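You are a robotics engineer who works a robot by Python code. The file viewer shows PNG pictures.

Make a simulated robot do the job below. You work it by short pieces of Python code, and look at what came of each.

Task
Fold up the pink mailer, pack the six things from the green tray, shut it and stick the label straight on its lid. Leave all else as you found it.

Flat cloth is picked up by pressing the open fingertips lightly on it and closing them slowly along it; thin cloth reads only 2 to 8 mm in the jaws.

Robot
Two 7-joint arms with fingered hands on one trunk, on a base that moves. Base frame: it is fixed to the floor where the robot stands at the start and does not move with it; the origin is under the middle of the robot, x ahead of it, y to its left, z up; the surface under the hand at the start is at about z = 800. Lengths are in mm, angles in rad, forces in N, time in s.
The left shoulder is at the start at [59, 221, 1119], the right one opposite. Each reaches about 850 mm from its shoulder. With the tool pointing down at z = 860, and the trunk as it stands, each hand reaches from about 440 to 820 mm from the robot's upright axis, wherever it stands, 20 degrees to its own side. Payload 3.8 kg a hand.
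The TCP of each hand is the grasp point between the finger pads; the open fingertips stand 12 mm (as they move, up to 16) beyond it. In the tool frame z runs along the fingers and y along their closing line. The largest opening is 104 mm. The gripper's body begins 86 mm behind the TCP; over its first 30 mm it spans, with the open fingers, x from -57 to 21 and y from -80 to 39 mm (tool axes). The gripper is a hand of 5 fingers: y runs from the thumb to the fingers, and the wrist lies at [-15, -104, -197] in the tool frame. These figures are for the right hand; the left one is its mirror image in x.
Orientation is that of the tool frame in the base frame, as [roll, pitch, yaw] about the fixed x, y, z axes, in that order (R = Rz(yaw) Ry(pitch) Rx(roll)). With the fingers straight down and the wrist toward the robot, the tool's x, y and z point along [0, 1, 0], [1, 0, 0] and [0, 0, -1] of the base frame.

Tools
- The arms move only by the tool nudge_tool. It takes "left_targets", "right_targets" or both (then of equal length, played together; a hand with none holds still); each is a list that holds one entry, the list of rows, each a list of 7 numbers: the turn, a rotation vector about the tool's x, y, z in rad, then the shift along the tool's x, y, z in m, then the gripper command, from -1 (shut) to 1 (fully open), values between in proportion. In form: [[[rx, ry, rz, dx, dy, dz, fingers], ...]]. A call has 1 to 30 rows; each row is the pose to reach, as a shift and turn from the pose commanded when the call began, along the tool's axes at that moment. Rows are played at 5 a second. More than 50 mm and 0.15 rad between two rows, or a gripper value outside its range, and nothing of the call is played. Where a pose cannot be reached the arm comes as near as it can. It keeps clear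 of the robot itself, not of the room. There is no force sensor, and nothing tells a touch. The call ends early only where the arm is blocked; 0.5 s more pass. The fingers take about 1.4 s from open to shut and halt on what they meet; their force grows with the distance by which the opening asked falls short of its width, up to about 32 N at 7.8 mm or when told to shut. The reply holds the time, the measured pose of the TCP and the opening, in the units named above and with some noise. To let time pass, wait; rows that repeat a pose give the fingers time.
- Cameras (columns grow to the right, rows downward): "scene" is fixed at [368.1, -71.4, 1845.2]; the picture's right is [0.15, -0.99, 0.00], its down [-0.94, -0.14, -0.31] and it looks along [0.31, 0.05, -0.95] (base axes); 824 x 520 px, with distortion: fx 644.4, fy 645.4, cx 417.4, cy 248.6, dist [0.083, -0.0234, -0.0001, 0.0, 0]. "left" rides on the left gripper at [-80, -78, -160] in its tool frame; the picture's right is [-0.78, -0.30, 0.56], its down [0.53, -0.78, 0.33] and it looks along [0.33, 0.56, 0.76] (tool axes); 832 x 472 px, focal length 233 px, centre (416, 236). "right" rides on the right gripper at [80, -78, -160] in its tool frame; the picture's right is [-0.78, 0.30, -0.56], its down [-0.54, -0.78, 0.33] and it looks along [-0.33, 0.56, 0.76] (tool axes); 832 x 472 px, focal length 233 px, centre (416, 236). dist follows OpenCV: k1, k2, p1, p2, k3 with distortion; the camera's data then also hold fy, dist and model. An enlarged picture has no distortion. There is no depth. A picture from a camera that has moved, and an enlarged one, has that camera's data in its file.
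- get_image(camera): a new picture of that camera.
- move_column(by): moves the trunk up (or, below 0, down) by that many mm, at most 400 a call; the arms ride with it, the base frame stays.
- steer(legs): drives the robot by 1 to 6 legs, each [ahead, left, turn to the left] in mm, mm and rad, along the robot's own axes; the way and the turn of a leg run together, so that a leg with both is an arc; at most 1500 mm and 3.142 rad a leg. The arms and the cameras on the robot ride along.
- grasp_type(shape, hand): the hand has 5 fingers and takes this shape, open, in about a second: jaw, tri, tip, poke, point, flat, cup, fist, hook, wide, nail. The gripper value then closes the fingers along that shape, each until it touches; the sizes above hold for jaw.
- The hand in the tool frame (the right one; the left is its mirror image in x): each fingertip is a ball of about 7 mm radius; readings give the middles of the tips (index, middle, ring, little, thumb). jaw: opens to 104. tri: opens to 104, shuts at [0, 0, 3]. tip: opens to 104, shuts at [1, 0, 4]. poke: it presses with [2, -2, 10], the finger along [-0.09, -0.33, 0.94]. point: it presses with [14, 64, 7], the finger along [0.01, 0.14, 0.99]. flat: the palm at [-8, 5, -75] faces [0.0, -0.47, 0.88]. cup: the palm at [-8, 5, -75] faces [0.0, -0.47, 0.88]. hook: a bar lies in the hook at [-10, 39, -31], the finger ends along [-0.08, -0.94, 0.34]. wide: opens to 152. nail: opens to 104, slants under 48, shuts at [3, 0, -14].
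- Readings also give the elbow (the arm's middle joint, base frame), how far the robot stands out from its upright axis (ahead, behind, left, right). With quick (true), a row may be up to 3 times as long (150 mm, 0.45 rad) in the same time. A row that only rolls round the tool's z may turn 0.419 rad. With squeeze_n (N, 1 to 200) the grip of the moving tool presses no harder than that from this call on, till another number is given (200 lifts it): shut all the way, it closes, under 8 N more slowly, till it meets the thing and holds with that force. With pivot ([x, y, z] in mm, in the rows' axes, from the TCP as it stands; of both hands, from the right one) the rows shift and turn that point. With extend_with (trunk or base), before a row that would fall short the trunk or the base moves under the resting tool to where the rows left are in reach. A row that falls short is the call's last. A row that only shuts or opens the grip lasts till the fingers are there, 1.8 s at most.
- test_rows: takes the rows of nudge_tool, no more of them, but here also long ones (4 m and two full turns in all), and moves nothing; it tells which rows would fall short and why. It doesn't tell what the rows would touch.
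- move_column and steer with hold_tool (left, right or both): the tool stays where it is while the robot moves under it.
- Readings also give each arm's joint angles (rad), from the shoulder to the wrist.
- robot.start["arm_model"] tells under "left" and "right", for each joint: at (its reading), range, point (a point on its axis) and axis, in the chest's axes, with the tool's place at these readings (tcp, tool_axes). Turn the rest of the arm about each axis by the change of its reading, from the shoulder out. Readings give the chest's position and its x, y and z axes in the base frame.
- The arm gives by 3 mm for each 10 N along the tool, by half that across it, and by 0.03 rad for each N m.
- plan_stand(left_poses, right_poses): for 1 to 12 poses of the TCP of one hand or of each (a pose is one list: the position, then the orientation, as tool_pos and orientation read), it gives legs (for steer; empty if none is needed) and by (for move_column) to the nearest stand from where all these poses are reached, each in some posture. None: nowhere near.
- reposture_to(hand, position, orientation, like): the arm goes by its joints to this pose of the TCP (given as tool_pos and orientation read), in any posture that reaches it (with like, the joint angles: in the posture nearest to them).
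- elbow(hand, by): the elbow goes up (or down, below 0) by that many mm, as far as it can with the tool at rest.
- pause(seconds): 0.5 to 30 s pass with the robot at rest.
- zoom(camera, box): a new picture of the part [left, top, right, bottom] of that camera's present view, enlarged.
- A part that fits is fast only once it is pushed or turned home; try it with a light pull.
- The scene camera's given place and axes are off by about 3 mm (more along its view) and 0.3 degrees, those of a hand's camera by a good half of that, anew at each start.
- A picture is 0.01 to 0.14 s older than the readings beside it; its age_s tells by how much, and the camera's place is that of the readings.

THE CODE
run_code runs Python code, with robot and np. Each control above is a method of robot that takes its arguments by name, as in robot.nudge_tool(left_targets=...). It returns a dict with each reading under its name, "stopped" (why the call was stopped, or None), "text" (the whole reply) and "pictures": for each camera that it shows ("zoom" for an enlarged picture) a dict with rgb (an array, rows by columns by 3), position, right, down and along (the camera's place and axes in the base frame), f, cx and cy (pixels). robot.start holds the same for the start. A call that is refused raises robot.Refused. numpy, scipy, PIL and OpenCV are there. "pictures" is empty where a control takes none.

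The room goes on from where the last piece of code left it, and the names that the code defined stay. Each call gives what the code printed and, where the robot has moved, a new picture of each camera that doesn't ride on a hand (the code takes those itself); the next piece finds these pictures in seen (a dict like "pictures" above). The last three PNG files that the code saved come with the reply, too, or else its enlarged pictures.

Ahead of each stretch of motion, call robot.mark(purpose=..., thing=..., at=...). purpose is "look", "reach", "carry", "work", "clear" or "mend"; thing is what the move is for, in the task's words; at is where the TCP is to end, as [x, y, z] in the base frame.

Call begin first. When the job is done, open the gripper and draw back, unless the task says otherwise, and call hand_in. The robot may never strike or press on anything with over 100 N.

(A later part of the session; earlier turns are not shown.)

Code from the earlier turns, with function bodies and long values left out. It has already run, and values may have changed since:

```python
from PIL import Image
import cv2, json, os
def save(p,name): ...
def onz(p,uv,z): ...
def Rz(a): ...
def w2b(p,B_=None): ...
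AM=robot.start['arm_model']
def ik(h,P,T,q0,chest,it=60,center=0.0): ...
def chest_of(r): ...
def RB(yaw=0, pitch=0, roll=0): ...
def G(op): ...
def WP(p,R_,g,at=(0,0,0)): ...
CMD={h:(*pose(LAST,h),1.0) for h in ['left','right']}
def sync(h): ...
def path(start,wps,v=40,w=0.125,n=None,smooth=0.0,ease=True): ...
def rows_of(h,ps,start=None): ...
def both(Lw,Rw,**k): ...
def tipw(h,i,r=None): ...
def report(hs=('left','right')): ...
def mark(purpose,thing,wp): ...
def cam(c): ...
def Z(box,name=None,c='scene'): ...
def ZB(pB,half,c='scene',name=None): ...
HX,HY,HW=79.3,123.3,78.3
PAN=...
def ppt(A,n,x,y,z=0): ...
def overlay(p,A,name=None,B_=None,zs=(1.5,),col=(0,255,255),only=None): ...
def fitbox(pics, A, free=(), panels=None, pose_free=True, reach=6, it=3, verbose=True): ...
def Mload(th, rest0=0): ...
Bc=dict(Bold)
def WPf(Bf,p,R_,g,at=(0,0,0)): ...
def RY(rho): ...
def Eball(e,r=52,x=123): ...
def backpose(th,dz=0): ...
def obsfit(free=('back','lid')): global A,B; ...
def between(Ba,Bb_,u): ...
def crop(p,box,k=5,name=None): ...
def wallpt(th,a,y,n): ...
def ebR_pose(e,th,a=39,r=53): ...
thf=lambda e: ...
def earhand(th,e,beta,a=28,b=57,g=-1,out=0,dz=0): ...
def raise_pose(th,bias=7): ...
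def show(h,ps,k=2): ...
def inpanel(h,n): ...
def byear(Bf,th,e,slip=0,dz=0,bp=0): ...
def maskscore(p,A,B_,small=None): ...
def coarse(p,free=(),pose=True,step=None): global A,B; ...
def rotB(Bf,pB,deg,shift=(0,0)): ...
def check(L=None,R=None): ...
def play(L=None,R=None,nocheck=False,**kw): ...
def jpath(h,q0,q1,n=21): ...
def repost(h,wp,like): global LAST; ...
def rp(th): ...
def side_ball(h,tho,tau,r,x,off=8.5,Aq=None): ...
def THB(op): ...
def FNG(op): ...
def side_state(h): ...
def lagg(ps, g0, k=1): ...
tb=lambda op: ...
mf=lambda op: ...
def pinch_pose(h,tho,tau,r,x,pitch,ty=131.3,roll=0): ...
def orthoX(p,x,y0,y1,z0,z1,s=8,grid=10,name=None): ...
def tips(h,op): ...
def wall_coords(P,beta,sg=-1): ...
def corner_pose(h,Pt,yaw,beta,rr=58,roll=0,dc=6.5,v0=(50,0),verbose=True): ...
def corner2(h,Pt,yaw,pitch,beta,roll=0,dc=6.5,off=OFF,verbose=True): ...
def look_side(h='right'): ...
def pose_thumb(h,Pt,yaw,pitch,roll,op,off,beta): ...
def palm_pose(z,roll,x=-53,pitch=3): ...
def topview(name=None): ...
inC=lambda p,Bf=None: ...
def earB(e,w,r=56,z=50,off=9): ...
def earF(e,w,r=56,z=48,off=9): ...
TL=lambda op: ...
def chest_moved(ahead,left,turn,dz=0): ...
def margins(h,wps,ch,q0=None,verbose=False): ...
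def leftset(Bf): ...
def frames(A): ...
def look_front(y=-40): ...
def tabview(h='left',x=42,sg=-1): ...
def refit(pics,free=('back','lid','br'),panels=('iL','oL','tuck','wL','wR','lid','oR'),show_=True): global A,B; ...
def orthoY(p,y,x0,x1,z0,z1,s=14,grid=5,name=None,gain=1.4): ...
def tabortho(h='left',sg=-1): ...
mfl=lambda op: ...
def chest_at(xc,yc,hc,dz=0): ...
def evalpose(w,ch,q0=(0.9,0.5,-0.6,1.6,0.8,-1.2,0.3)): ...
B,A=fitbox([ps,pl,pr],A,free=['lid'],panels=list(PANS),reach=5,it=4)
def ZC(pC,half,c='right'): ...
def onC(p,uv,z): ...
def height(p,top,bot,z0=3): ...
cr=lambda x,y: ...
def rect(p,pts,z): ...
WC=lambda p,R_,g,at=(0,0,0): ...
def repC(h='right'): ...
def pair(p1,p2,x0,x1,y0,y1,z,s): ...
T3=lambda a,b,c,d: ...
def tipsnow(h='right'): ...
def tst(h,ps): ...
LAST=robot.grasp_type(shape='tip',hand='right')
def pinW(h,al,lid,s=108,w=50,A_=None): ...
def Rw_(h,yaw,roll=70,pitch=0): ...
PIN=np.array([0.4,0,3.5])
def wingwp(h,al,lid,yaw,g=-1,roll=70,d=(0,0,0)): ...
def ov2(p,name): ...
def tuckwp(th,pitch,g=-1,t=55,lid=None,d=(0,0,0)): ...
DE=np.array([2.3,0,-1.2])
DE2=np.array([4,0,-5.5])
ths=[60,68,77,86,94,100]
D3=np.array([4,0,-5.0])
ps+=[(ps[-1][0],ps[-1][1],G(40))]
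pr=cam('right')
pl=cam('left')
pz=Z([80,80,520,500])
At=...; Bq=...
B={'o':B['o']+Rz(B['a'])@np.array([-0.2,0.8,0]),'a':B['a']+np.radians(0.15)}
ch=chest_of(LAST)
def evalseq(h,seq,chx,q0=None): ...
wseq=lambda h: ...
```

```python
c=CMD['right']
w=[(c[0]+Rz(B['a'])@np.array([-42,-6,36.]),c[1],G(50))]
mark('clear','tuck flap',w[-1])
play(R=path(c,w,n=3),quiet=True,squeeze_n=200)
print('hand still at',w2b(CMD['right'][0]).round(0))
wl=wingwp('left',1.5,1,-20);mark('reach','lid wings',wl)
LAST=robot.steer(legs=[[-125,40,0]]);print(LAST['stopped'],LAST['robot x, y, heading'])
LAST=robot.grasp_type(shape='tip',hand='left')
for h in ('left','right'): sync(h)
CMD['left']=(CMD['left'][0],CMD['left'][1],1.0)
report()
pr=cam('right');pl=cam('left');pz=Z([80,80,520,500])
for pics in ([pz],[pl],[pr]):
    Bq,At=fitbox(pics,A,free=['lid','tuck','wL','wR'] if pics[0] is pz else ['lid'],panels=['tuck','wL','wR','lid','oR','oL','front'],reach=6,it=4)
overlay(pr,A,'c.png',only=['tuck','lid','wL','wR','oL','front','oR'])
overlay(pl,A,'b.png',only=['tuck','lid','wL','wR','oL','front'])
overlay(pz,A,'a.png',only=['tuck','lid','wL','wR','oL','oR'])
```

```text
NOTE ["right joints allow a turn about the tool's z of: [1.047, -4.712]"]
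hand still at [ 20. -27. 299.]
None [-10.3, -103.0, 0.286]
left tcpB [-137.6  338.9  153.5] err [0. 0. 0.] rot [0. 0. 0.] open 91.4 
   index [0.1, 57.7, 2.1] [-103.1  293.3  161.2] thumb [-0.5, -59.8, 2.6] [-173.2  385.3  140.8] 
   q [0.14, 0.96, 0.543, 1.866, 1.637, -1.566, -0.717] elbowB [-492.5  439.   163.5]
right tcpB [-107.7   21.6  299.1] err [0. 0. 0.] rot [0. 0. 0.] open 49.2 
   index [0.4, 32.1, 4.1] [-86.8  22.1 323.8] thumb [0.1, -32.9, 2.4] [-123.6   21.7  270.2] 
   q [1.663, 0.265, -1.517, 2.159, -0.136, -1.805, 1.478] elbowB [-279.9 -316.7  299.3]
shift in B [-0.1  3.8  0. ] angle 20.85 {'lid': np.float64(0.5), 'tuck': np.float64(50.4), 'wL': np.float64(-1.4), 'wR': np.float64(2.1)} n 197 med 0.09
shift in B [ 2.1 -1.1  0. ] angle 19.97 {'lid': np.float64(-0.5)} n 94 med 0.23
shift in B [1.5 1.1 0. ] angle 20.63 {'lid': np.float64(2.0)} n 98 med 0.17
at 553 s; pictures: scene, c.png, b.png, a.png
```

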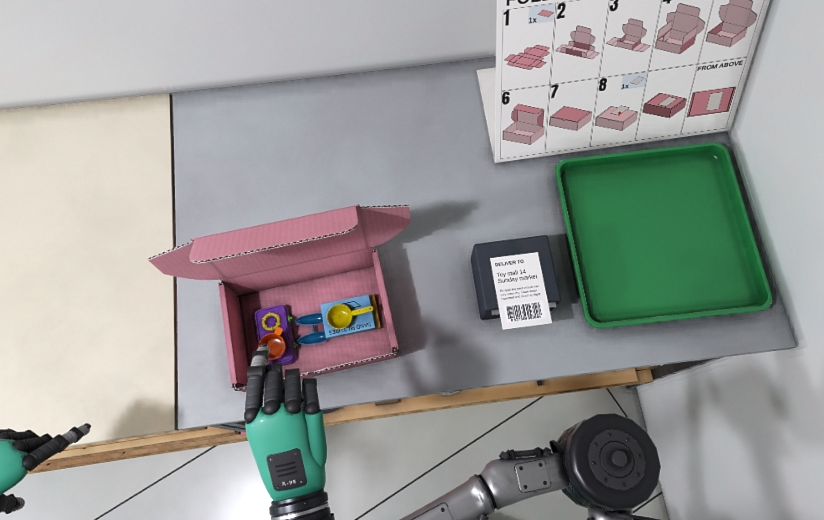

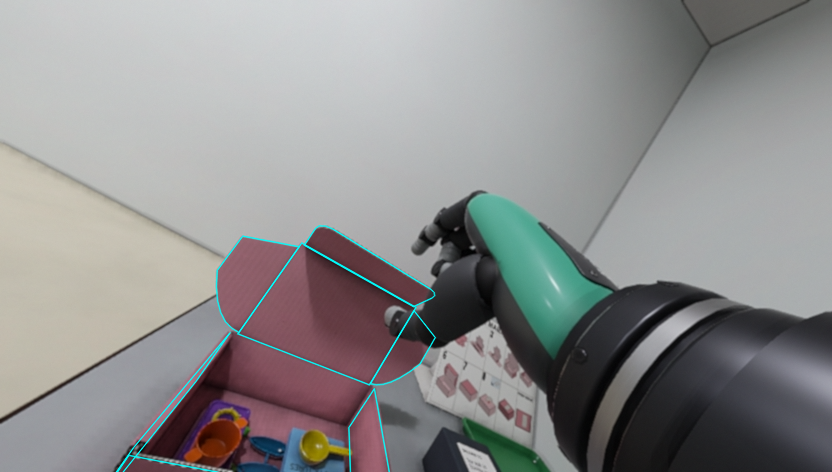

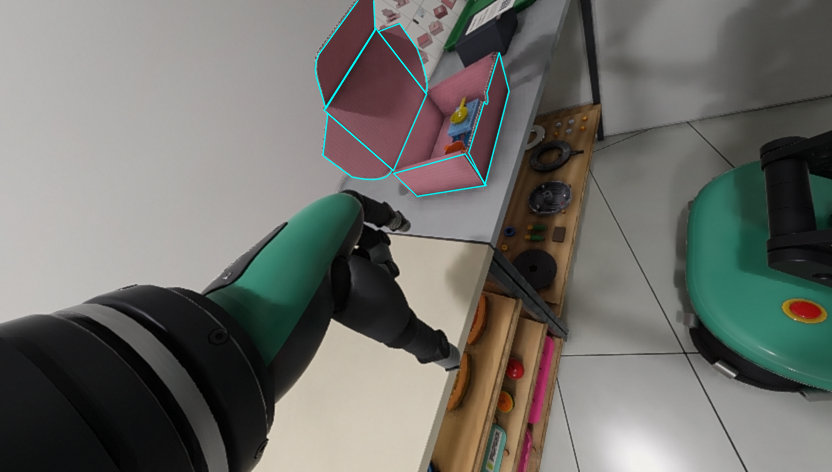

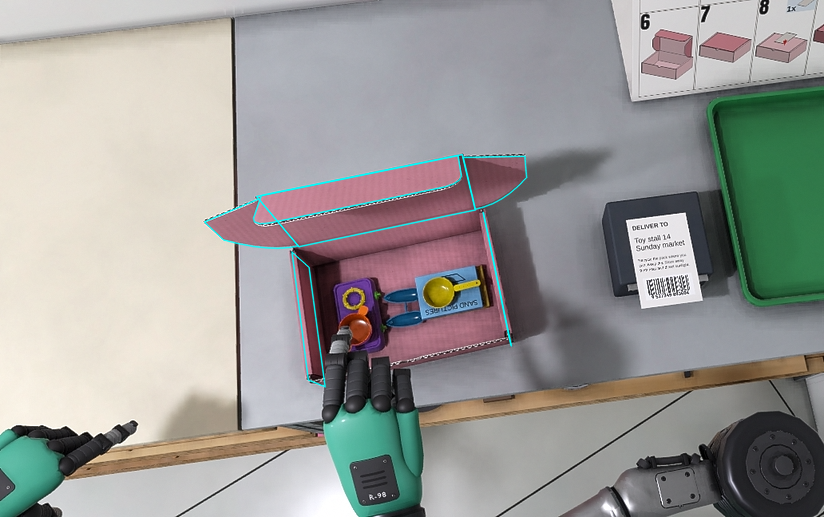

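```python
def handsph(h,op,shape='tip'):
    o=op/2;k=0.75*(op-34)/2
    S=[('itip',0.5,o+7,4,7),('idip',2,34+k,-12,9),('ipip',4,42+k*0.6,-35,10),('imid',6,34+k*0.3,-58,10),('imcp',8,25,-80,13),
       ('ttip',0.3,-(o+7.7),3,7.7),('tip_',0,-33-k,-18,11),('tmid',-1,-38-k*0.6,-36,11),('tmcp',-3,-42-k*0.3,-55,14),('thenar',0,-42,-72,22)]
    for x in (6,-17,-40):
        S+=[('palm',x,15,-85,18),('palm',x,-5,-105,20),('palm',x,-28,-122,20)]
    for x in (-10,-26,-42):
        S+=[('curl',x,28,-45,10),('curl',x,5,-37,9),('curl',x,-5,-52,8)]
    S+=[('wr',-15,-50,-130,38),('wr',-15,-77,-163,38),('wrist',-15,-104,-197,50),('cam',80,-78,-160,22),('br',45,-80,-160,10)]
    a=np.array([s[1:] for s in S],float)
    if h=='left': a[:,0]*=-1
    return [s[0] for s in S],a
def dpanel(P,Aq,n):
    R_,t=frames(Aq)[n];q=(P-t)@R_;poly=np.array(PAN[n][3],np.float32)
    d=np.array([-cv2.pointPolygonTest(poly,(float(x),float(y)),True) for x,y,_ in q])
    return np.hypot(np.maximum(d,0),q[:,2])-1.25
def clear(h,wp,Aq,op=None,skip=(),panels=('lid','tuck','wL','wR','oL','oR','sL','sR','front','back')):
    op=(wp[2]+1)*52 if op is None else op
    nm,S=handsph(h,op);P=w2b(wp[0]+S[:,:3]@wp[1].T);best=[]
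    for n in panels:
        d=dpanel(P,Aq,n)-S[:,3]
        best+=[(round(float(d[i]),0),nm[i],n) for i in range(len(nm)) if (nm[i],n) not in skip and nm[i] not in skip]
    best+=[(round(float(P[i,2]-S[i,3]),0),nm[i],'counter') for i in range(len(nm))]
    best.sort();return best[:3]
def handhand(wl,wr,op=3):
    nl,Sl=handsph('left',op);nr,Sr=handsph('right',op);Pl=wl[0]+Sl[:,:3]@wl[1].T;Pr=wr[0]+Sr[:,:3]@wr[1].T
    D=np.linalg.norm(Pl[:,None]-Pr[None],axis=2)-Sl[:,3:]-Sr[:,3][None];i,j=np.unravel_index(D.argmin(),D.shape);return round(D.min()),nl[i],nr[j]
A.update(wL=0,wR=1.5,lid=1.0,tuck=50.5)
yawf=lambda al:-18-46*al/98
for al,l in [(1,1),(25,1),(50,1),(75,1),(98,1),(98,15),(98,30),(98,40),(98,48),(88,48),(88,52)]:
    Aq={**A,'wL':al,'wR':al,'lid':l};wl,wr=wingwp('left',al,l,yawf(max(al,98) if l>1 else al)),wingwp('right',al,l,yawf(max(al,98) if l>1 else al))
    print(al,l,w2b(wr[0]).round(0),clear('right',wr,Aq,op=4,skip=('itip','ttip')),handhand(wl,wr))
```

```text
1 1 [  95. -166.  188.] [(7.0, 'idip', 'wR'), (14.0, 'curl', 'wR'), (15.0, 'tip_', 'wR')] (305, 'ttip', 'ttip')
25 1 [  74. -161.  190.] [(11.0, 'idip', 'wR'), (12.0, 'tip_', 'wR'), (13.0, 'curl', 'wR')] (292, 'ttip', 'ttip')
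50 1 [  56. -147.  191.] [(7.0, 'tip_', 'wR'), (14.0, 'curl', 'wR'), (14.0, 'idip', 'wR')] (263, 'ttip', 'ttip')
75 1 [  46. -128.  192.] [(3.0, 'tip_', 'wR'), (16.0, 'idip', 'wR'), (17.0, 'curl', 'wR')] (217, 'wrist', 'wrist')
98 1 [  44. -107.  192.] [(1.0, 'tip_', 'wR'), (17.0, 'idip', 'wR'), (19.0, 'tmid', 'wR')] (94, 'wrist', 'wrist')
98 15 [  18. -107.  179.] [(-1.0, 'tip_', 'wR'), (16.0, 'idip', 'wR'), (16.0, 'tmid', 'wR')] (94, 'wrist', 'wrist')
98 30 [  -5. -107.  158.] [(-3.0, 'tip_', 'wR'), (14.0, 'tmid', 'wR'), (16.0, 'idip', 'wR')] (94, 'wrist', 'wrist')
98 40 [ -17. -107.  142.] [(-3.0, 'tip_', 'wR'), (14.0, 'tmid', 'wR'), (16.0, 'idip', 'wR')] (94, 'wrist', 'wrist')
98 48 [ -25. -107.  127.] [(-1.0, 'tip_', 'wR'), (12.0, 'curl', 'oR'), (12.0, 'curl', 'sR')] (94, 'wrist', 'wrist')
88 48 [ -25. -116.  127.] [(1.0, 'tip_', 'wR'), (15.0, 'curl', 'wR'), (16.0, 'idip', 'wR')] (112, 'wrist', 'wrist')
88 52 [ -28. -116.  119.] [(1.0, 'tip_', 'wR'), (12.0, 'curl', 'oR'), (12.0, 'curl', 'sR')] (112, 'wrist', 'wrist')
at 553 s; pictures: none, as the robot has not moved
```

```python
SP,WPN=110,54
def pinW(h,al,lid,s=None,w=None,A_=None):
    s=s or SP;w=w or WPN;A_=A_ or A;sg=1 if h=='left' else -1;n='wL' if h=='left' else 'wR'
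    return ppt({**A_,'lid':lid,n:al},n,157.5+s,sg*(112.7+w))
yawf=lambda al:-16-51*al/98
g=G(42)
def appr(h):
    return [wingwp(h,1,1,-30,G(50),d=(-75,-55,35)),wingwp(h,1,1,-18,g,d=(-22,-46,14)),wingwp(h,1,1,-16,g,d=(-5,-26,8)),wingwp(h,1,1,-16,g)]
Lp,Rp_=both(appr('left'),appr('right'),v=34,w=0.11,smooth=0.4);print(len(Lp))
for h,ps in (('left',Lp),('right',Rp_)):
    print(h,[clear(h,p_,A)[0] for p_ in ps[-8:]],min(clear(h,p_,A)[0] for p_ in ps))
mark('reach','lid wings',Rp_[-1])
play(L=Lp,R=Rp_)
pr=cam('right');pl=cam('left');pz=Z([80,80,520,500])
overlay(pr,A,'c.png',only=['tuck','lid','wL','wR','oL','front','oR'])
overlay(pl,A,'b.png',only=['tuck','lid','wL','wR','oL','front','oR'])
overlay(pz,A,'a.png',only=['tuck','lid','wL','wR','oL','oR'])
```

```text
21
left [(92.0, 'itip', 'wL'), (83.0, 'itip', 'wL'), (75.0, 'itip', 'wL'), (60.0, 'itip', 'wL'), (39.0, 'itip', 'wL'), (22.0, 'itip', 'wL'), (15.0, 'itip', 'wL'), (18.0, 'curl', 'wL')] (15.0, 'itip', 'wL')
right [(69.0, 'itip', 'wR'), (66.0, 'itip', 'wR'), (63.0, 'itip', 'wR'), (47.0, 'itip', 'wR'), (32.0, 'itip', 'wR'), (20.0, 'itip', 'wR'), (18.0, 'itip', 'wR'), (17.0, 'curl', 'wR')] (17.0, 'curl', 'wR')
NOTE ["left joints allow a turn about the tool's z of: [1.396, -1.92]", "right joints allow a turn about the tool's z of: [1.571, 0.0]"]
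left tcpB [ 95.4 169.2 187.9] err [ 0.5 -0.8 -1.9] rot [ 0.1 -0.1 -0. ] open 39.8 
   index [-0.1, 27.8, 4.1] [123.1 173.2 186.6] thumb [0.1, -28.2, 2.7] [ 68.9 159.1 186.8] 
   q [0.721, 0.536, -0.037, 1.487, 1.223, -0.908, 0.716] elbowB [-363.8  328.9  121. ]
right tcpB [  95.  -169.   190.8] err [0.1 1.  1. ] rot [-0.  -0.1  0.1] open 40.8 
   index [-0.3, 27.4, 4.0] [ 122.3 -173.   189.2] thumb [-0.3, -29.1, 2.9] [  67.7 -158.5  189.5] 
   q [1.407, 0.78, -1.281, 1.372, 1.777, -0.307, 0.887] elbowB [-363.4 -452.5  252. ]
at 558 s; pictures: scene, c.png, b.png, a.png
```

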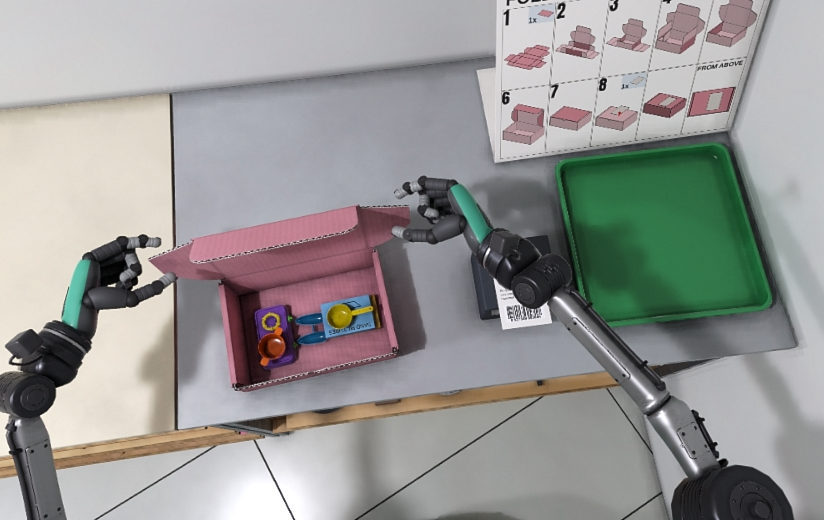

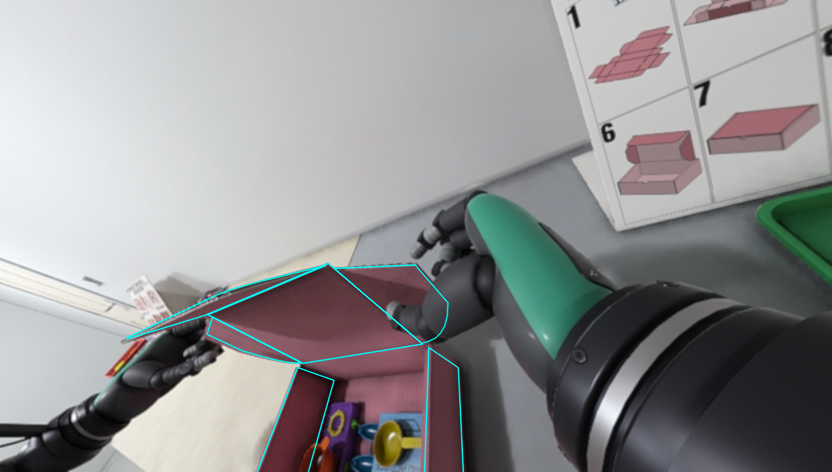

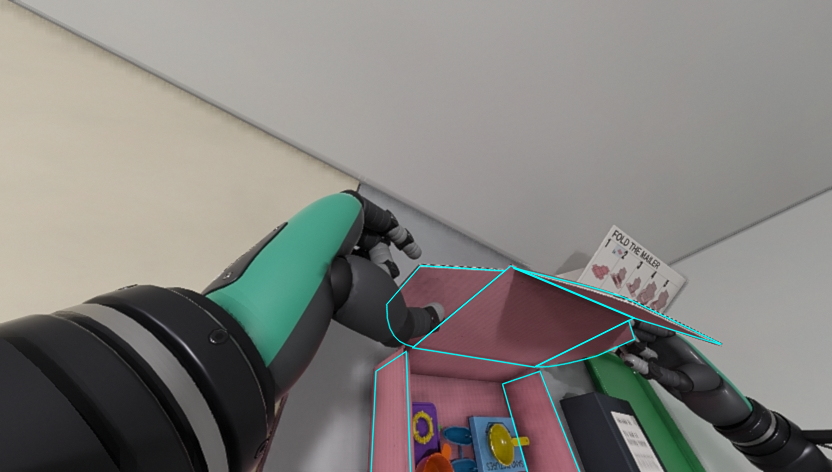

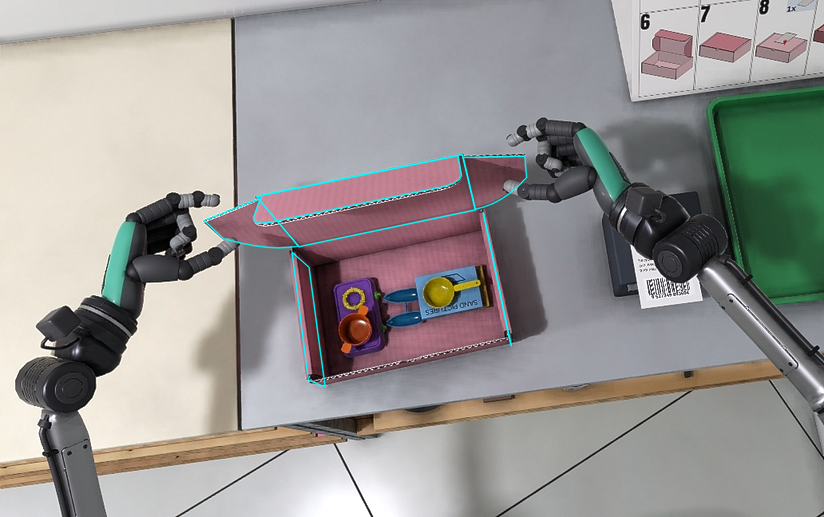

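```python
ch=chest_of(LAST)
full=lambda h:[wingwp(h,al,1,yawf(al)) for al in np.linspace(1,98,9)]+[wingwp(h,98,l,yawf(98)) for l in (12,25,38,50)]
for h in ('left','right'):
    q=np.array(LAST[h+'_joint angles'])
    for p_ in full(h): q,e1,e2,pts=ik(h,p_[0],p_[1],q,ch,center=0.1);print(h,q.round(2)) if False else None
    print(h,q.round(2),round(e1,1))
print(robot.test_rows(left_targets=[rows_of('left',full('left'))],right_targets=[rows_of('right',full('right'))])['text'].split('\n')[0])
mark('work','lid wings',wingwp('right',98,1,yawf(98)))
cl=lambda h,g:(CMD[h][0],CMD[h][1],g)
play(L=[cl('left',G(14)),cl('left',-1)],R=[cl('right',G(14)),cl('right',-1)],quiet=True,squeeze_n=8)
print(LAST['left_opening'],LAST['right_opening'])
als=[4,10,18,27,36,44,50]
play(L=[wingwp('left',al,1,yawf(al)) for al in als],R=[wingwp('right',al,1,yawf(al)) for al in als])
def look3(A0,free,reach=8,panels=('tuck','wL','wR','lid','oR','oL'),only=('tuck','lid','wL','wR','oL','oR')):
    global pr,pl,pz
    pr=cam('right');pl=cam('left');pz=Z([80,80,520,500])
    Bq,At=fitbox([pz,pl,pr],A0,free=list(free),panels=list(panels),reach=reach,it=5)
    overlay(pr,At,'c.png',B_=Bq,only=only);overlay(pl,At,'b.png',B_=Bq,only=only);overlay(pz,At,'a.png',B_=Bq,only=only)
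    return Bq,At
Bq,At=look3({**A,'wL':48,'wR':48,'lid':3},['lid','wL','wR','tuck'])
```

```text
left [ 0.1  0.1 -0.3  2.2 -0.7 -1.1  2. ] 0.0
right [ 0.3  0.  -0.6  2.  -0.8 -1.2  2.1] 0.0
every row is in reach
NOTE ["left joints allow a turn about the tool's z of: [1.396, -1.92]", "right joints allow a turn about the tool's z of: [1.571, 0.0]"]
0.0 0.1
NOTE ["left joints allow a turn about the tool's z of: [6.109, -2.094]", "right joints allow a turn about the tool's z of: [2.269, -6.109]"]
left tcpB [ 54.1 152.2 193.5] err [0.8 2.3 0.3] rot [-0.2  0.   0.2] open 0.0 
   index [-2.1, 6.2, 4.6] [ 62.  152.7 193.9] thumb [0.0, -7.4, 1.3] [ 49.4 146.4 193.1] 
   q [0.452, 0.346, -0.007, 1.997, 0.307, -0.956, 1.459] elbowB [-417.6  281.1   62.8]
right tcpB [  52.6 -152.2  194. ] err [-0.7 -2.3  0.8] rot [-0.2  0.2 -0.6] open 0.1 
   index [0.0, 5.7, 4.3] [  59.5 -153.1  192.5] thumb [0.4, -7.6, 2.1] [  48.4 -145.5  193.7] 
   q [1.072, 0.752, -0.972, 1.864, 0.18, -0.841, 2.334] elbowB [-390.2 -444.   187.6]
shift in B [-2.9 -0.2  0. ] angle 20.44 {'lid': np.float64(1.1), 'wL': np.float64(43.8), 'wR': np.float64(46.5), 'tuck': np.float64(50.6)} n 266 med 0.18
at 564 s; pictures: scene, c.png, b.png, a.png
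```

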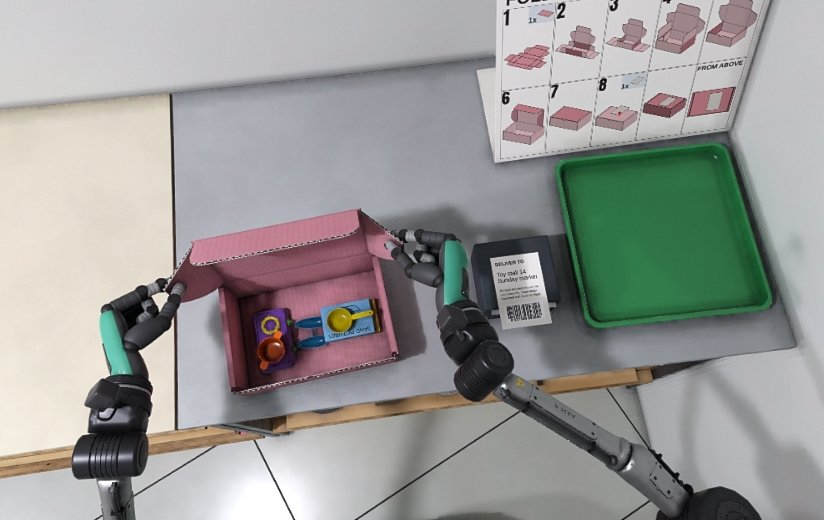

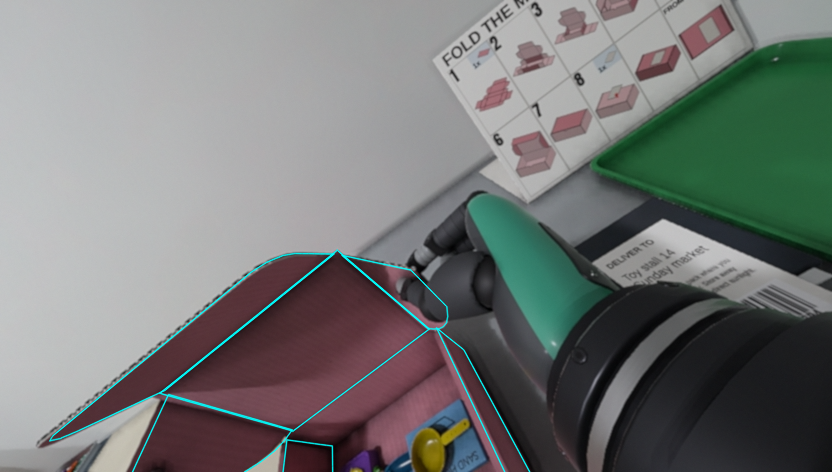

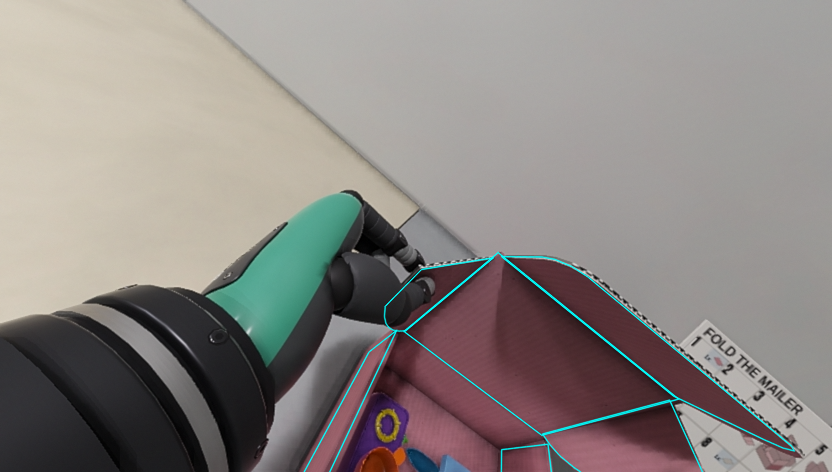

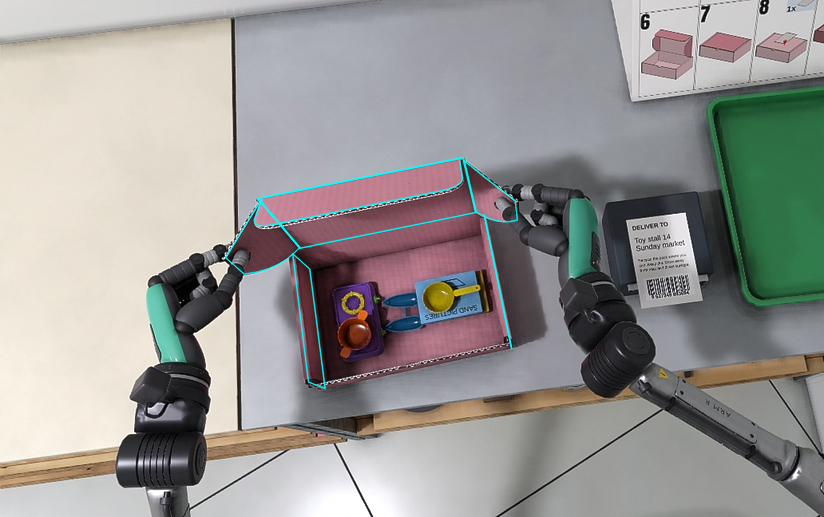

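```python
B=Bq;A.update({k:At[k] for k in ('lid','tuck')})
def pin_in_wing(h,At):
    n='wL' if h=='left' else 'wR';R_,t=frames(At)[n];out=[]
    for i in (0,4):
        q=(w2b(tipw(h,i))-t)@R_;out.append([q[0]-157.5,abs(q[1])-112.7,q[2]])
    return np.array(out)
PW={}
for h in ('left','right'):
    o=pin_in_wing(h,At);print(h,o.round(1).tolist());PW[h]=o.mean(0)[:2]
def wingwp2(h,al,lid,yaw,g=-1,inw=2.5,d=(0,0,0),roll=70):
    sg=1 if h=='left' else -1
    p=pinW(h,al,lid,*PW[h])+np.array([0,-sg*inw,0])+np.array(d,float)*[1,-sg,1]
    return WP(p,Rw_(h,yaw,roll),g,at=PIN*[-sg,1,1])
als=[52,60,69,78,87,94,98]
Lp=[wingwp2('left',al,1.5,yawf(al)) for al in als];Rp_=[wingwp2('right',al,1.5,yawf(al)) for al in als]
print((w2b(Lp[0][0])-w2b(CMD['left'][0])).round(1),(w2b(Rp_[0][0])-w2b(CMD['right'][0])).round(1))
play(L=Lp,R=Rp_)
Bq,At=look3({**A,'wL':96,'wR':96},['lid','wL','wR','tuck'])
for h in ('left','right'): print(h,pin_in_wing(h,At).round(1).tolist())
```

```text
left [[112.3, 51.8, -4.5], [110.4, 55.8, 8.9]]
right [[110.8, 51.8, -5.9], [111.0, 54.7, 7.3]]
[-4.1 -4.6  1.2] [-5.2  4.   0.7]
NOTE ["left joints allow a turn about the tool's z of: [1.571, -1.92]", "right joints allow a turn about the tool's z of: [1.745, -3.665]"]
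left tcpB [ 41.4 107.1 194.7] err [ 1.8  3.1 -0.5] rot [-0.1 -0.2  0.8] open 0.1 
   index [-2.1, 6.2, 4.6] [ 48.4 111.  195.1] thumb [-2.6, -8.3, 3.5] [ 42.1  97.9 196. ] 
   q [0.522, 0.208, -0.365, 2.044, -0.511, -1.29, 2.044] elbowB [-399.9  232.4   57.1]
right tcpB [  39.9 -107.3  196.6] err [-0.2 -3.2  1.8] rot [ 0.1 -0.7 -0.6] open 0.1 
   index [1.2, 6.4, 5.7] [  47.7 -111.1  195.9] thumb [1.6, -7.7, 2.6] [ 39.7 -99.1 197.2] 
   q [1.075, 0.393, -1.061, 1.834, -0.257, -1.497, 2.571] elbowB [-339.2 -353.2  158.6]
shift in B [2.4 1.  0. ] angle 19.79 {'lid': np.float64(1.2), 'wL': np.float64(96.8), 'wR': np.float64(95.9), 'tuck': np.float64(49.2)} n 307 med 0.52
left [[112.2, 48.2, -4.0], [112.6, 56.0, 8.2]]
right [[112.9, 49.0, -3.4], [113.6, 58.2, 7.7]]
at 565 s; pictures: scene, c.png, b.png, a.png
```

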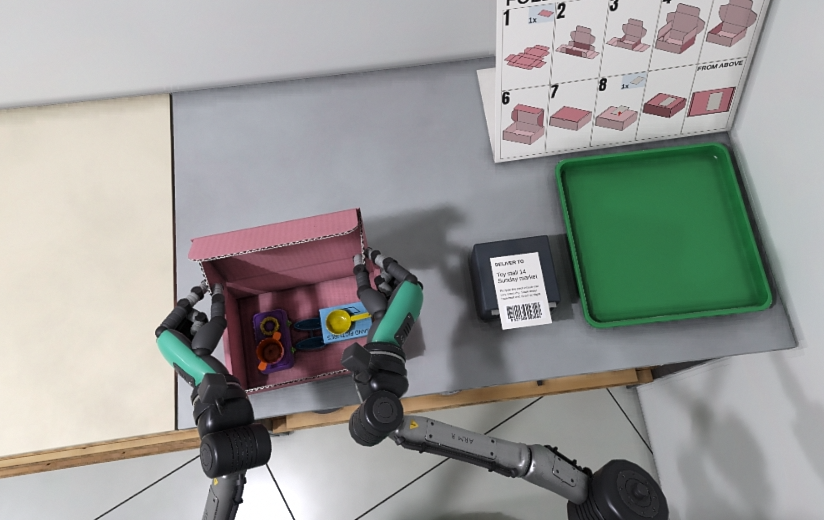

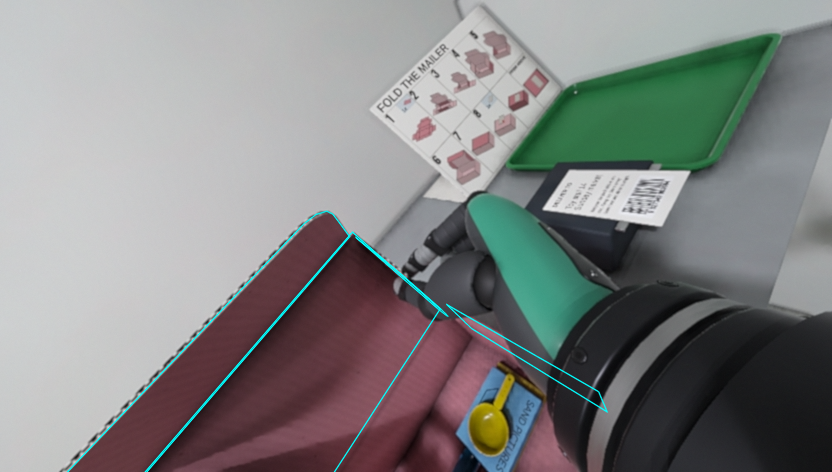

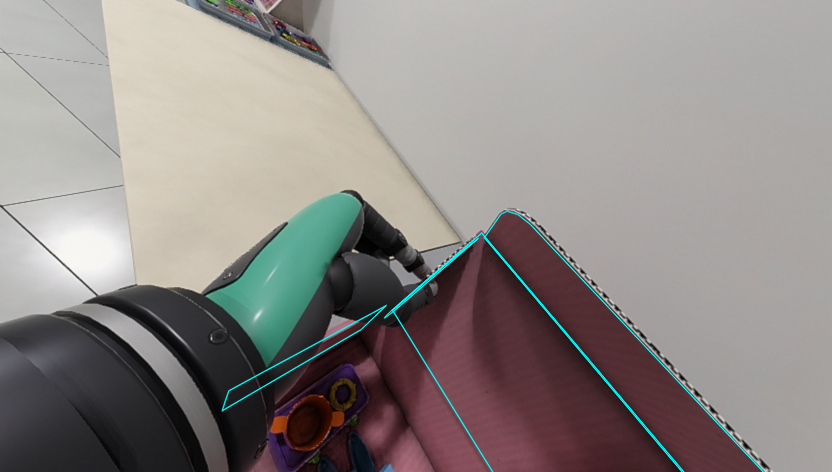

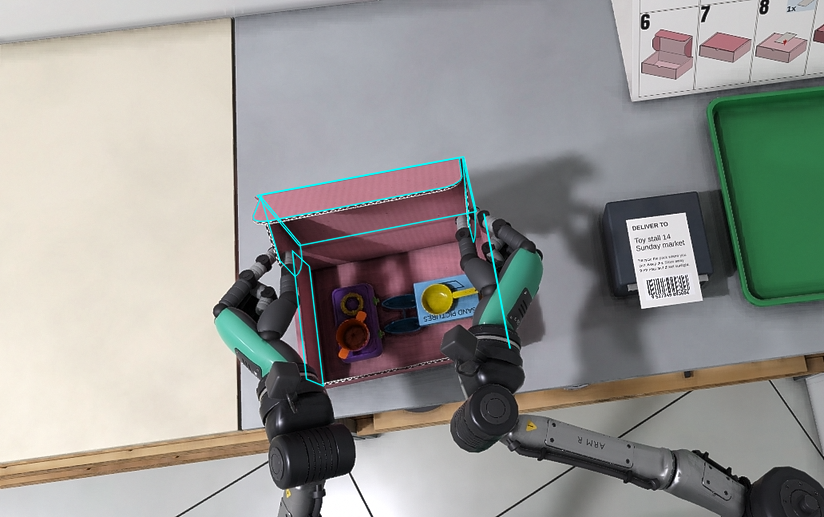

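```python
def lidwp(h,al,lid,dz=-1.5,g=-1,inw=3.0): return wingwp2(h,al,lid,yawf(98),g,inw=inw,d=(0,0,dz))
ls=[4,10,17,24,29]
mark('work','lid',lidwp('right',98,50))
play(L=[lidwp('left',98,l) for l in ls],R=[lidwp('right',98,l) for l in ls])
Bq,At=look3({**A,'wL':96,'wR':96,'lid':28},['lid','wL','wR','tuck'],reach=10)
for h in ('left','right'): print(h,pin_in_wing(h,At).round(1).tolist())
a=ZB([55,-118,85],55,'scene');b=ZB([55,118,85],55,'scene')
Image.fromarray(np.hstack([b['rgb'],a['rgb']])).save('b.png')
a=ZB([55,-116,85],110,'left');b=ZB([55,116,85],110,'right')
Image.fromarray(np.hstack([b['rgb'],a['rgb']])).save('c.png')
```

```text
NOTE ["left joints allow a turn about the tool's z of: [2.618, -1.222]", "right joints allow a turn about the tool's z of: [1.745, -3.665]"]
left tcpB [ -7.7 105.2 162.8] err [0.8 1.7 2.7] rot [-0.2 -0.7  0.8] open 1.7 
   index [-2.0, 6.4, 3.9] [ -1.2 109.5 163.4] thumb [0.1, -10.1, 3.1] [ -8.8  94.8 161.7] 
   q [0.333, 0.253, -0.398, 2.183, -0.597, -1.271, 2.117] elbowB [-450.6  245.    42.6]
right tcpB [  -8.2 -105.4  163.9] err [-0.3 -1.8  3.9] rot [ 0.  -0.9 -0.9] open 0.1 
   index [1.2, 6.4, 5.7] [  -0.4 -109.2  163.2] thumb [0.4, -8.4, 2.7] [ -8.8 -96.6 163.3] 
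   q [0.974, 0.456, -1.119, 1.981, -0.346, -1.567, 2.628] elbowB [-363.6 -372.3  136.9]
shift in B [-2.4  1.6  0. ] angle 20.29 {'lid': np.float64(26.2), 'wL': np.float64(100.2), 'wR': np.float64(95.2), 'tuck': np.float64(59.1)} n 328 med 0.45
left [[109.6, 53.5, -6.4], [110.6, 63.7, 6.7]]
right [[109.2, 53.2, -1.3], [112.2, 62.2, 10.5]]
at 567 s; pictures: scene, a.png, b.png, c.png
```

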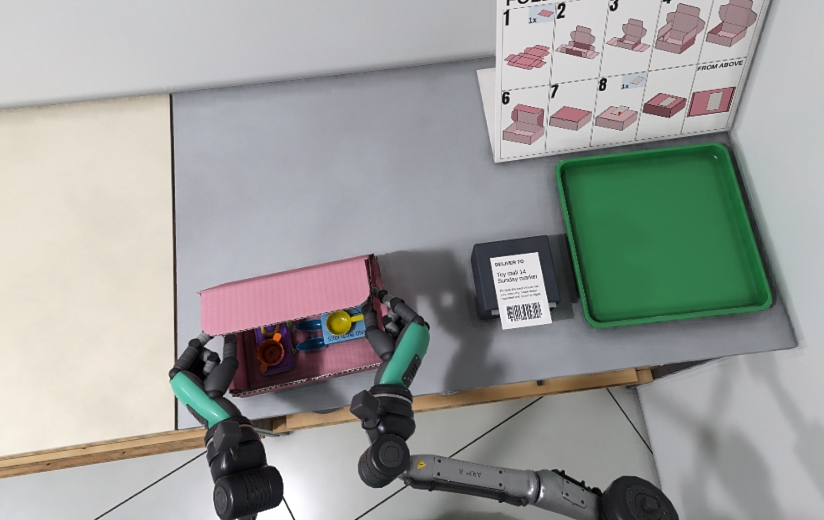

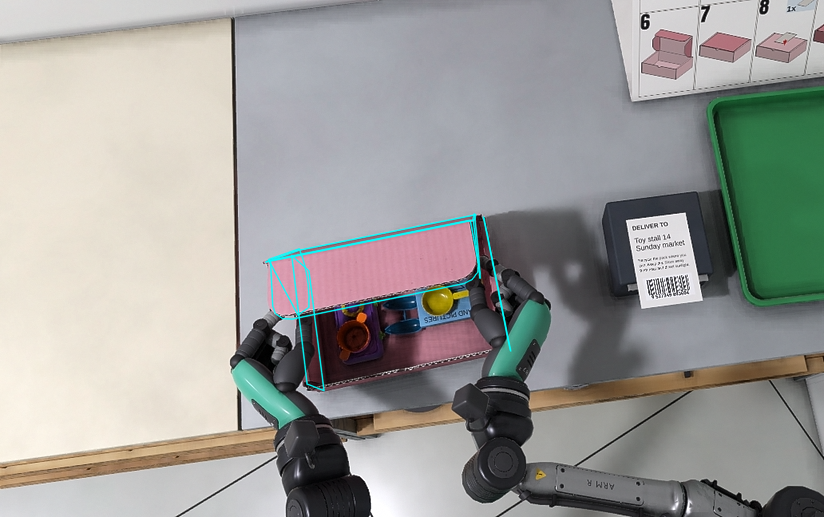

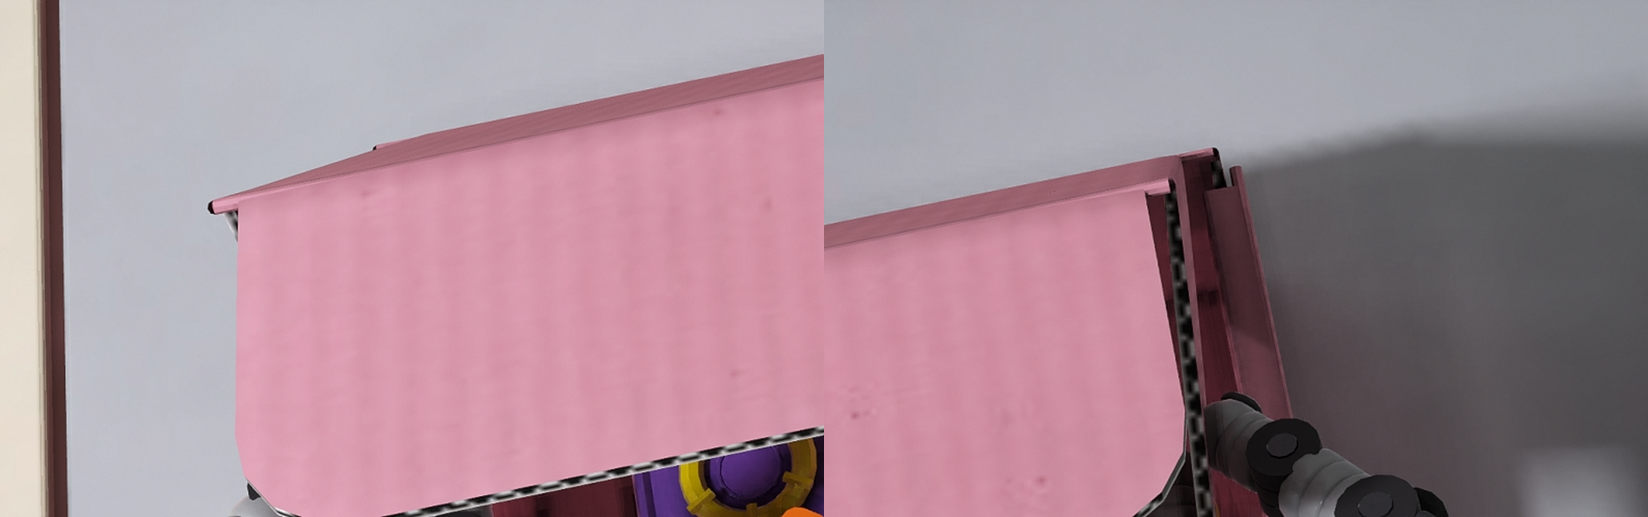

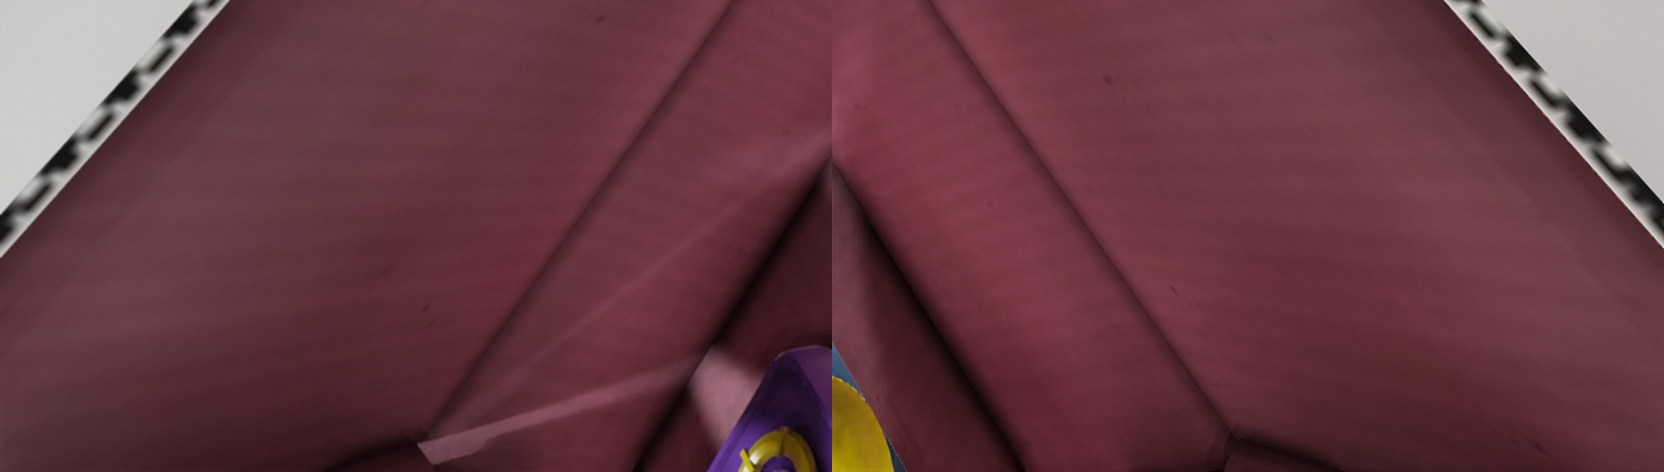

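```python
Bq,At=fitbox([pz,pl,pr],{**A,'wL':96,'wR':96,'lid':28,'tuck':52},free=['lid','tuck'],panels=['tuck','lid','front'],reach=8,it=5)
for h in ('left','right'): print(h,pin_in_wing(h,At).round(1).tolist())
overlay(pr,At,'c.png',B_=Bq,only=('tuck','lid','wL','wR','oL','oR','iL','iR'));overlay(pl,At,'b.png',B_=Bq,only=('tuck','lid','wL','wR','oL','oR','iL','iR'))
a=ZB(w2b(tipw('left',4))+[0,8,-10],75,'left');b=ZB(w2b(tipw('right',4))+[0,-8,-10],75,'right')
Image.fromarray(np.hstack([a['rgb'],b['rgb']])).save('a.png')
```

```text
shift in B [-2.3  2.   0. ] angle 20.09 {'lid': np.float64(26.2), 'tuck': np.float64(59.5)} n 273 med 0.42
left [[109.6, 53.9, -2.5], [110.6, 63.1, 11.4]]
right [[109.1, 53.3, -2.1], [112.2, 62.4, 9.6]]
at 567 s; pictures: c.png, b.png, a.png
```

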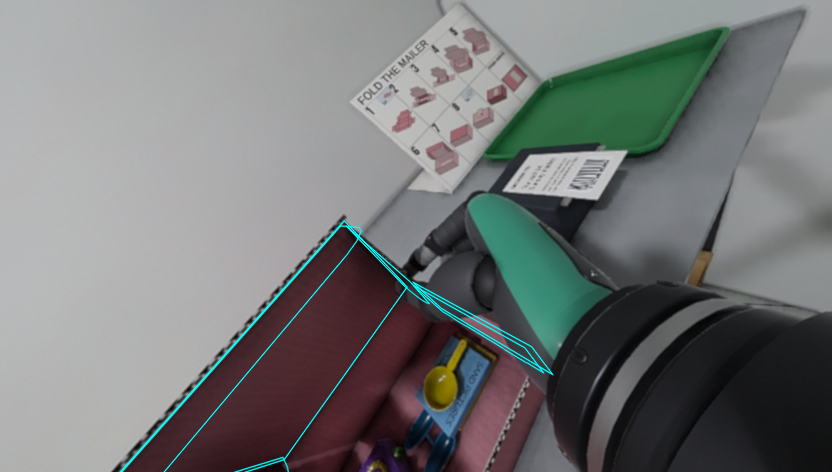

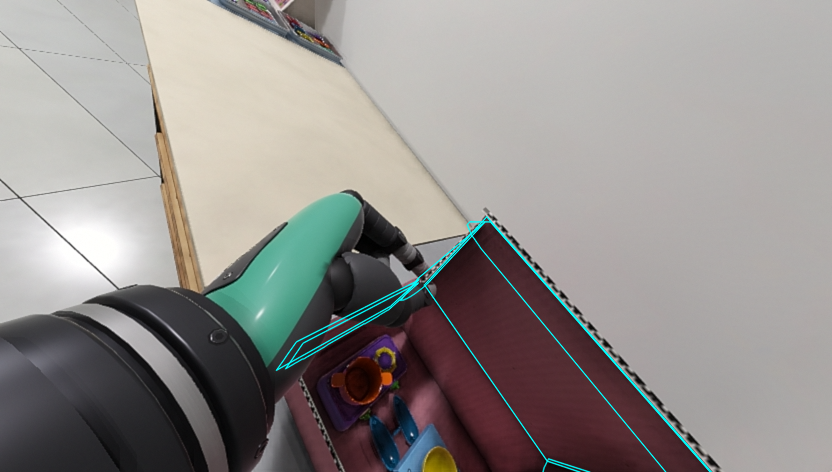

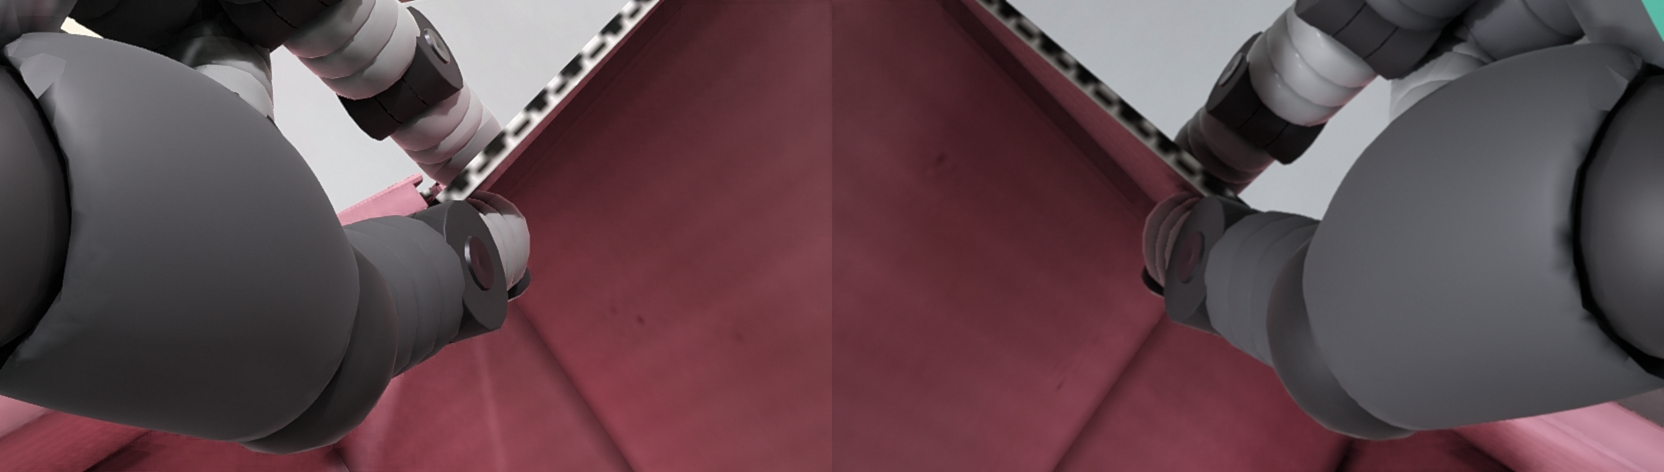

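```python
a=ZB([55,-118,85],55,'scene');b=ZB([55,118,85],55,'scene');f=ZB([-80,60,60],70,'scene')
for nm,p_,uv,zs in [('back wall top R',a,(391,150),(80,84,88)),('oR rear top',a,(412,167),(81,85,89)),('lid corner R',a,(347,182),(215,222,229)),('back wall top L',b,(376,145),(80,84,88)),('lid corner L',b,(211,205),(215,222,229))]:
    print(nm,[w2b(onz(p_,np.array(uv,float),800+z)).round(1).tolist() for z in zs])
save(f,'a.png')
for extra in (['bp','bz'],['back']):
    Bq,At=fitbox([pz,pl,pr,a,b,f],{**A,'wL':96,'wR':96,'lid':27,'tuck':55},free=['lid','tuck']+extra,panels=['tuck','lid','front','back','oL','oR'],reach=6,it=5)
print(HX)
```

```text
back wall top R [[80.9, -118.2, 80.0], [79.6, -118.2, 84.0], [78.2, -118.2, 88.0]]
oR rear top [[75.9, -121.8, 81.0], [74.6, -121.8, 85.0], [73.3, -121.8, 89.0]]
lid corner R [[32.0, -110.1, 215.0], [29.7, -110.2, 222.0], [27.4, -110.3, 229.0]]
back wall top L [[82.0, 123.3, 80.0], [80.7, 122.3, 84.0], [79.4, 121.3, 88.0]]
lid corner L [[32.4, 118.9, 215.0], [30.2, 116.9, 222.0], [27.9, 114.8, 229.0]]
shift in B [-7.3 -1.8  0. ] angle 20.52 {'lid': np.float64(28.6), 'tuck': np.float64(61.0), 'bp': np.float64(4.0), 'bz': np.float64(-2.4)} n 536 med 0.49
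shift in B [-17.4  -2.    0. ] angle 20.47 {'lid': np.float64(36.3), 'tuck': np.float64(61.0), 'back': np.float64(72.4)} n 507 med 0.49
79.3
at 567 s; pictures: a.png
```

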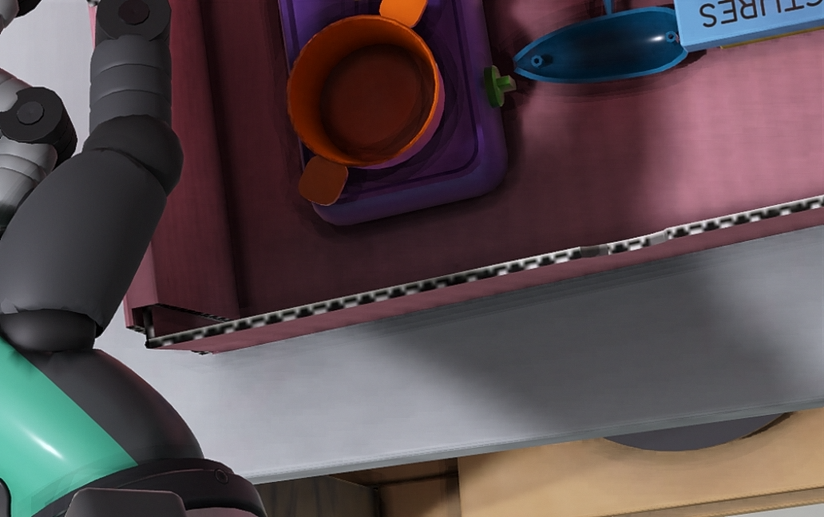

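```python
B={'o':B['o']+Rz(B['a'])@np.array([-5.2,0.5,0]),'a':B['a']}
t=ZB([-20,0,250],120,'scene')
Bq,At=fitbox([t,pz],{**A,'wL':96,'wR':96,'lid':26,'tuck':55},free=['lid','tuck'],panels=['tuck','lid'],reach=8,it=5,pose_free=False)
overlay(t,At,'a.png',only=('tuck','lid','back'))
for h in ('left','right'):
    o=pin_in_wing(h,At);print(h,o.round(1).tolist());PW[h]=o.mean(0)[:2]
for l in (30,38,44,50,54):
    Aq={**A,'wL':96,'wR':96,'lid':l,'tuck':At['tuck']}
    wr=lidwp('right',98,l);print(l,w2b(wr[0]).round(0),clear('right',wr,Aq,op=3,skip=('itip','ttip','tip_')))
```

```text
shift in B [ 0. -0.  0.] angle 20.44 {'lid': np.float64(23.6), 'tuck': np.float64(62.5)} n 227 med 0.5
left [[105.4, 54.0, -2.0], [106.1, 63.2, 11.8]]
right [[105.0, 53.2, -2.6], [107.7, 62.5, 9.1]]
30 [ -12. -103.  152.] [(11.0, 'idip', 'wR'), (17.0, 'curl', 'wR'), (22.0, 'tmid', 'wR')]
38 [ -21. -103.  138.] [(11.0, 'idip', 'wR'), (15.0, 'curl', 'wR'), (21.0, 'curl', 'oR')]
44 [ -27. -103.  127.] [(10.0, 'curl', 'oR'), (10.0, 'curl', 'sR'), (11.0, 'idip', 'wR')]
50 [ -31. -103.  115.] [(-1.0, 'curl', 'oR'), (-1.0, 'curl', 'sR'), (5.0, 'curl', 'front')]
54 [ -33. -103.  107.] [(-7.0, 'curl', 'oR'), (-7.0, 'curl', 'sR'), (-1.0, 'curl', 'front')]
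at 567 s; pictures: a.png
```

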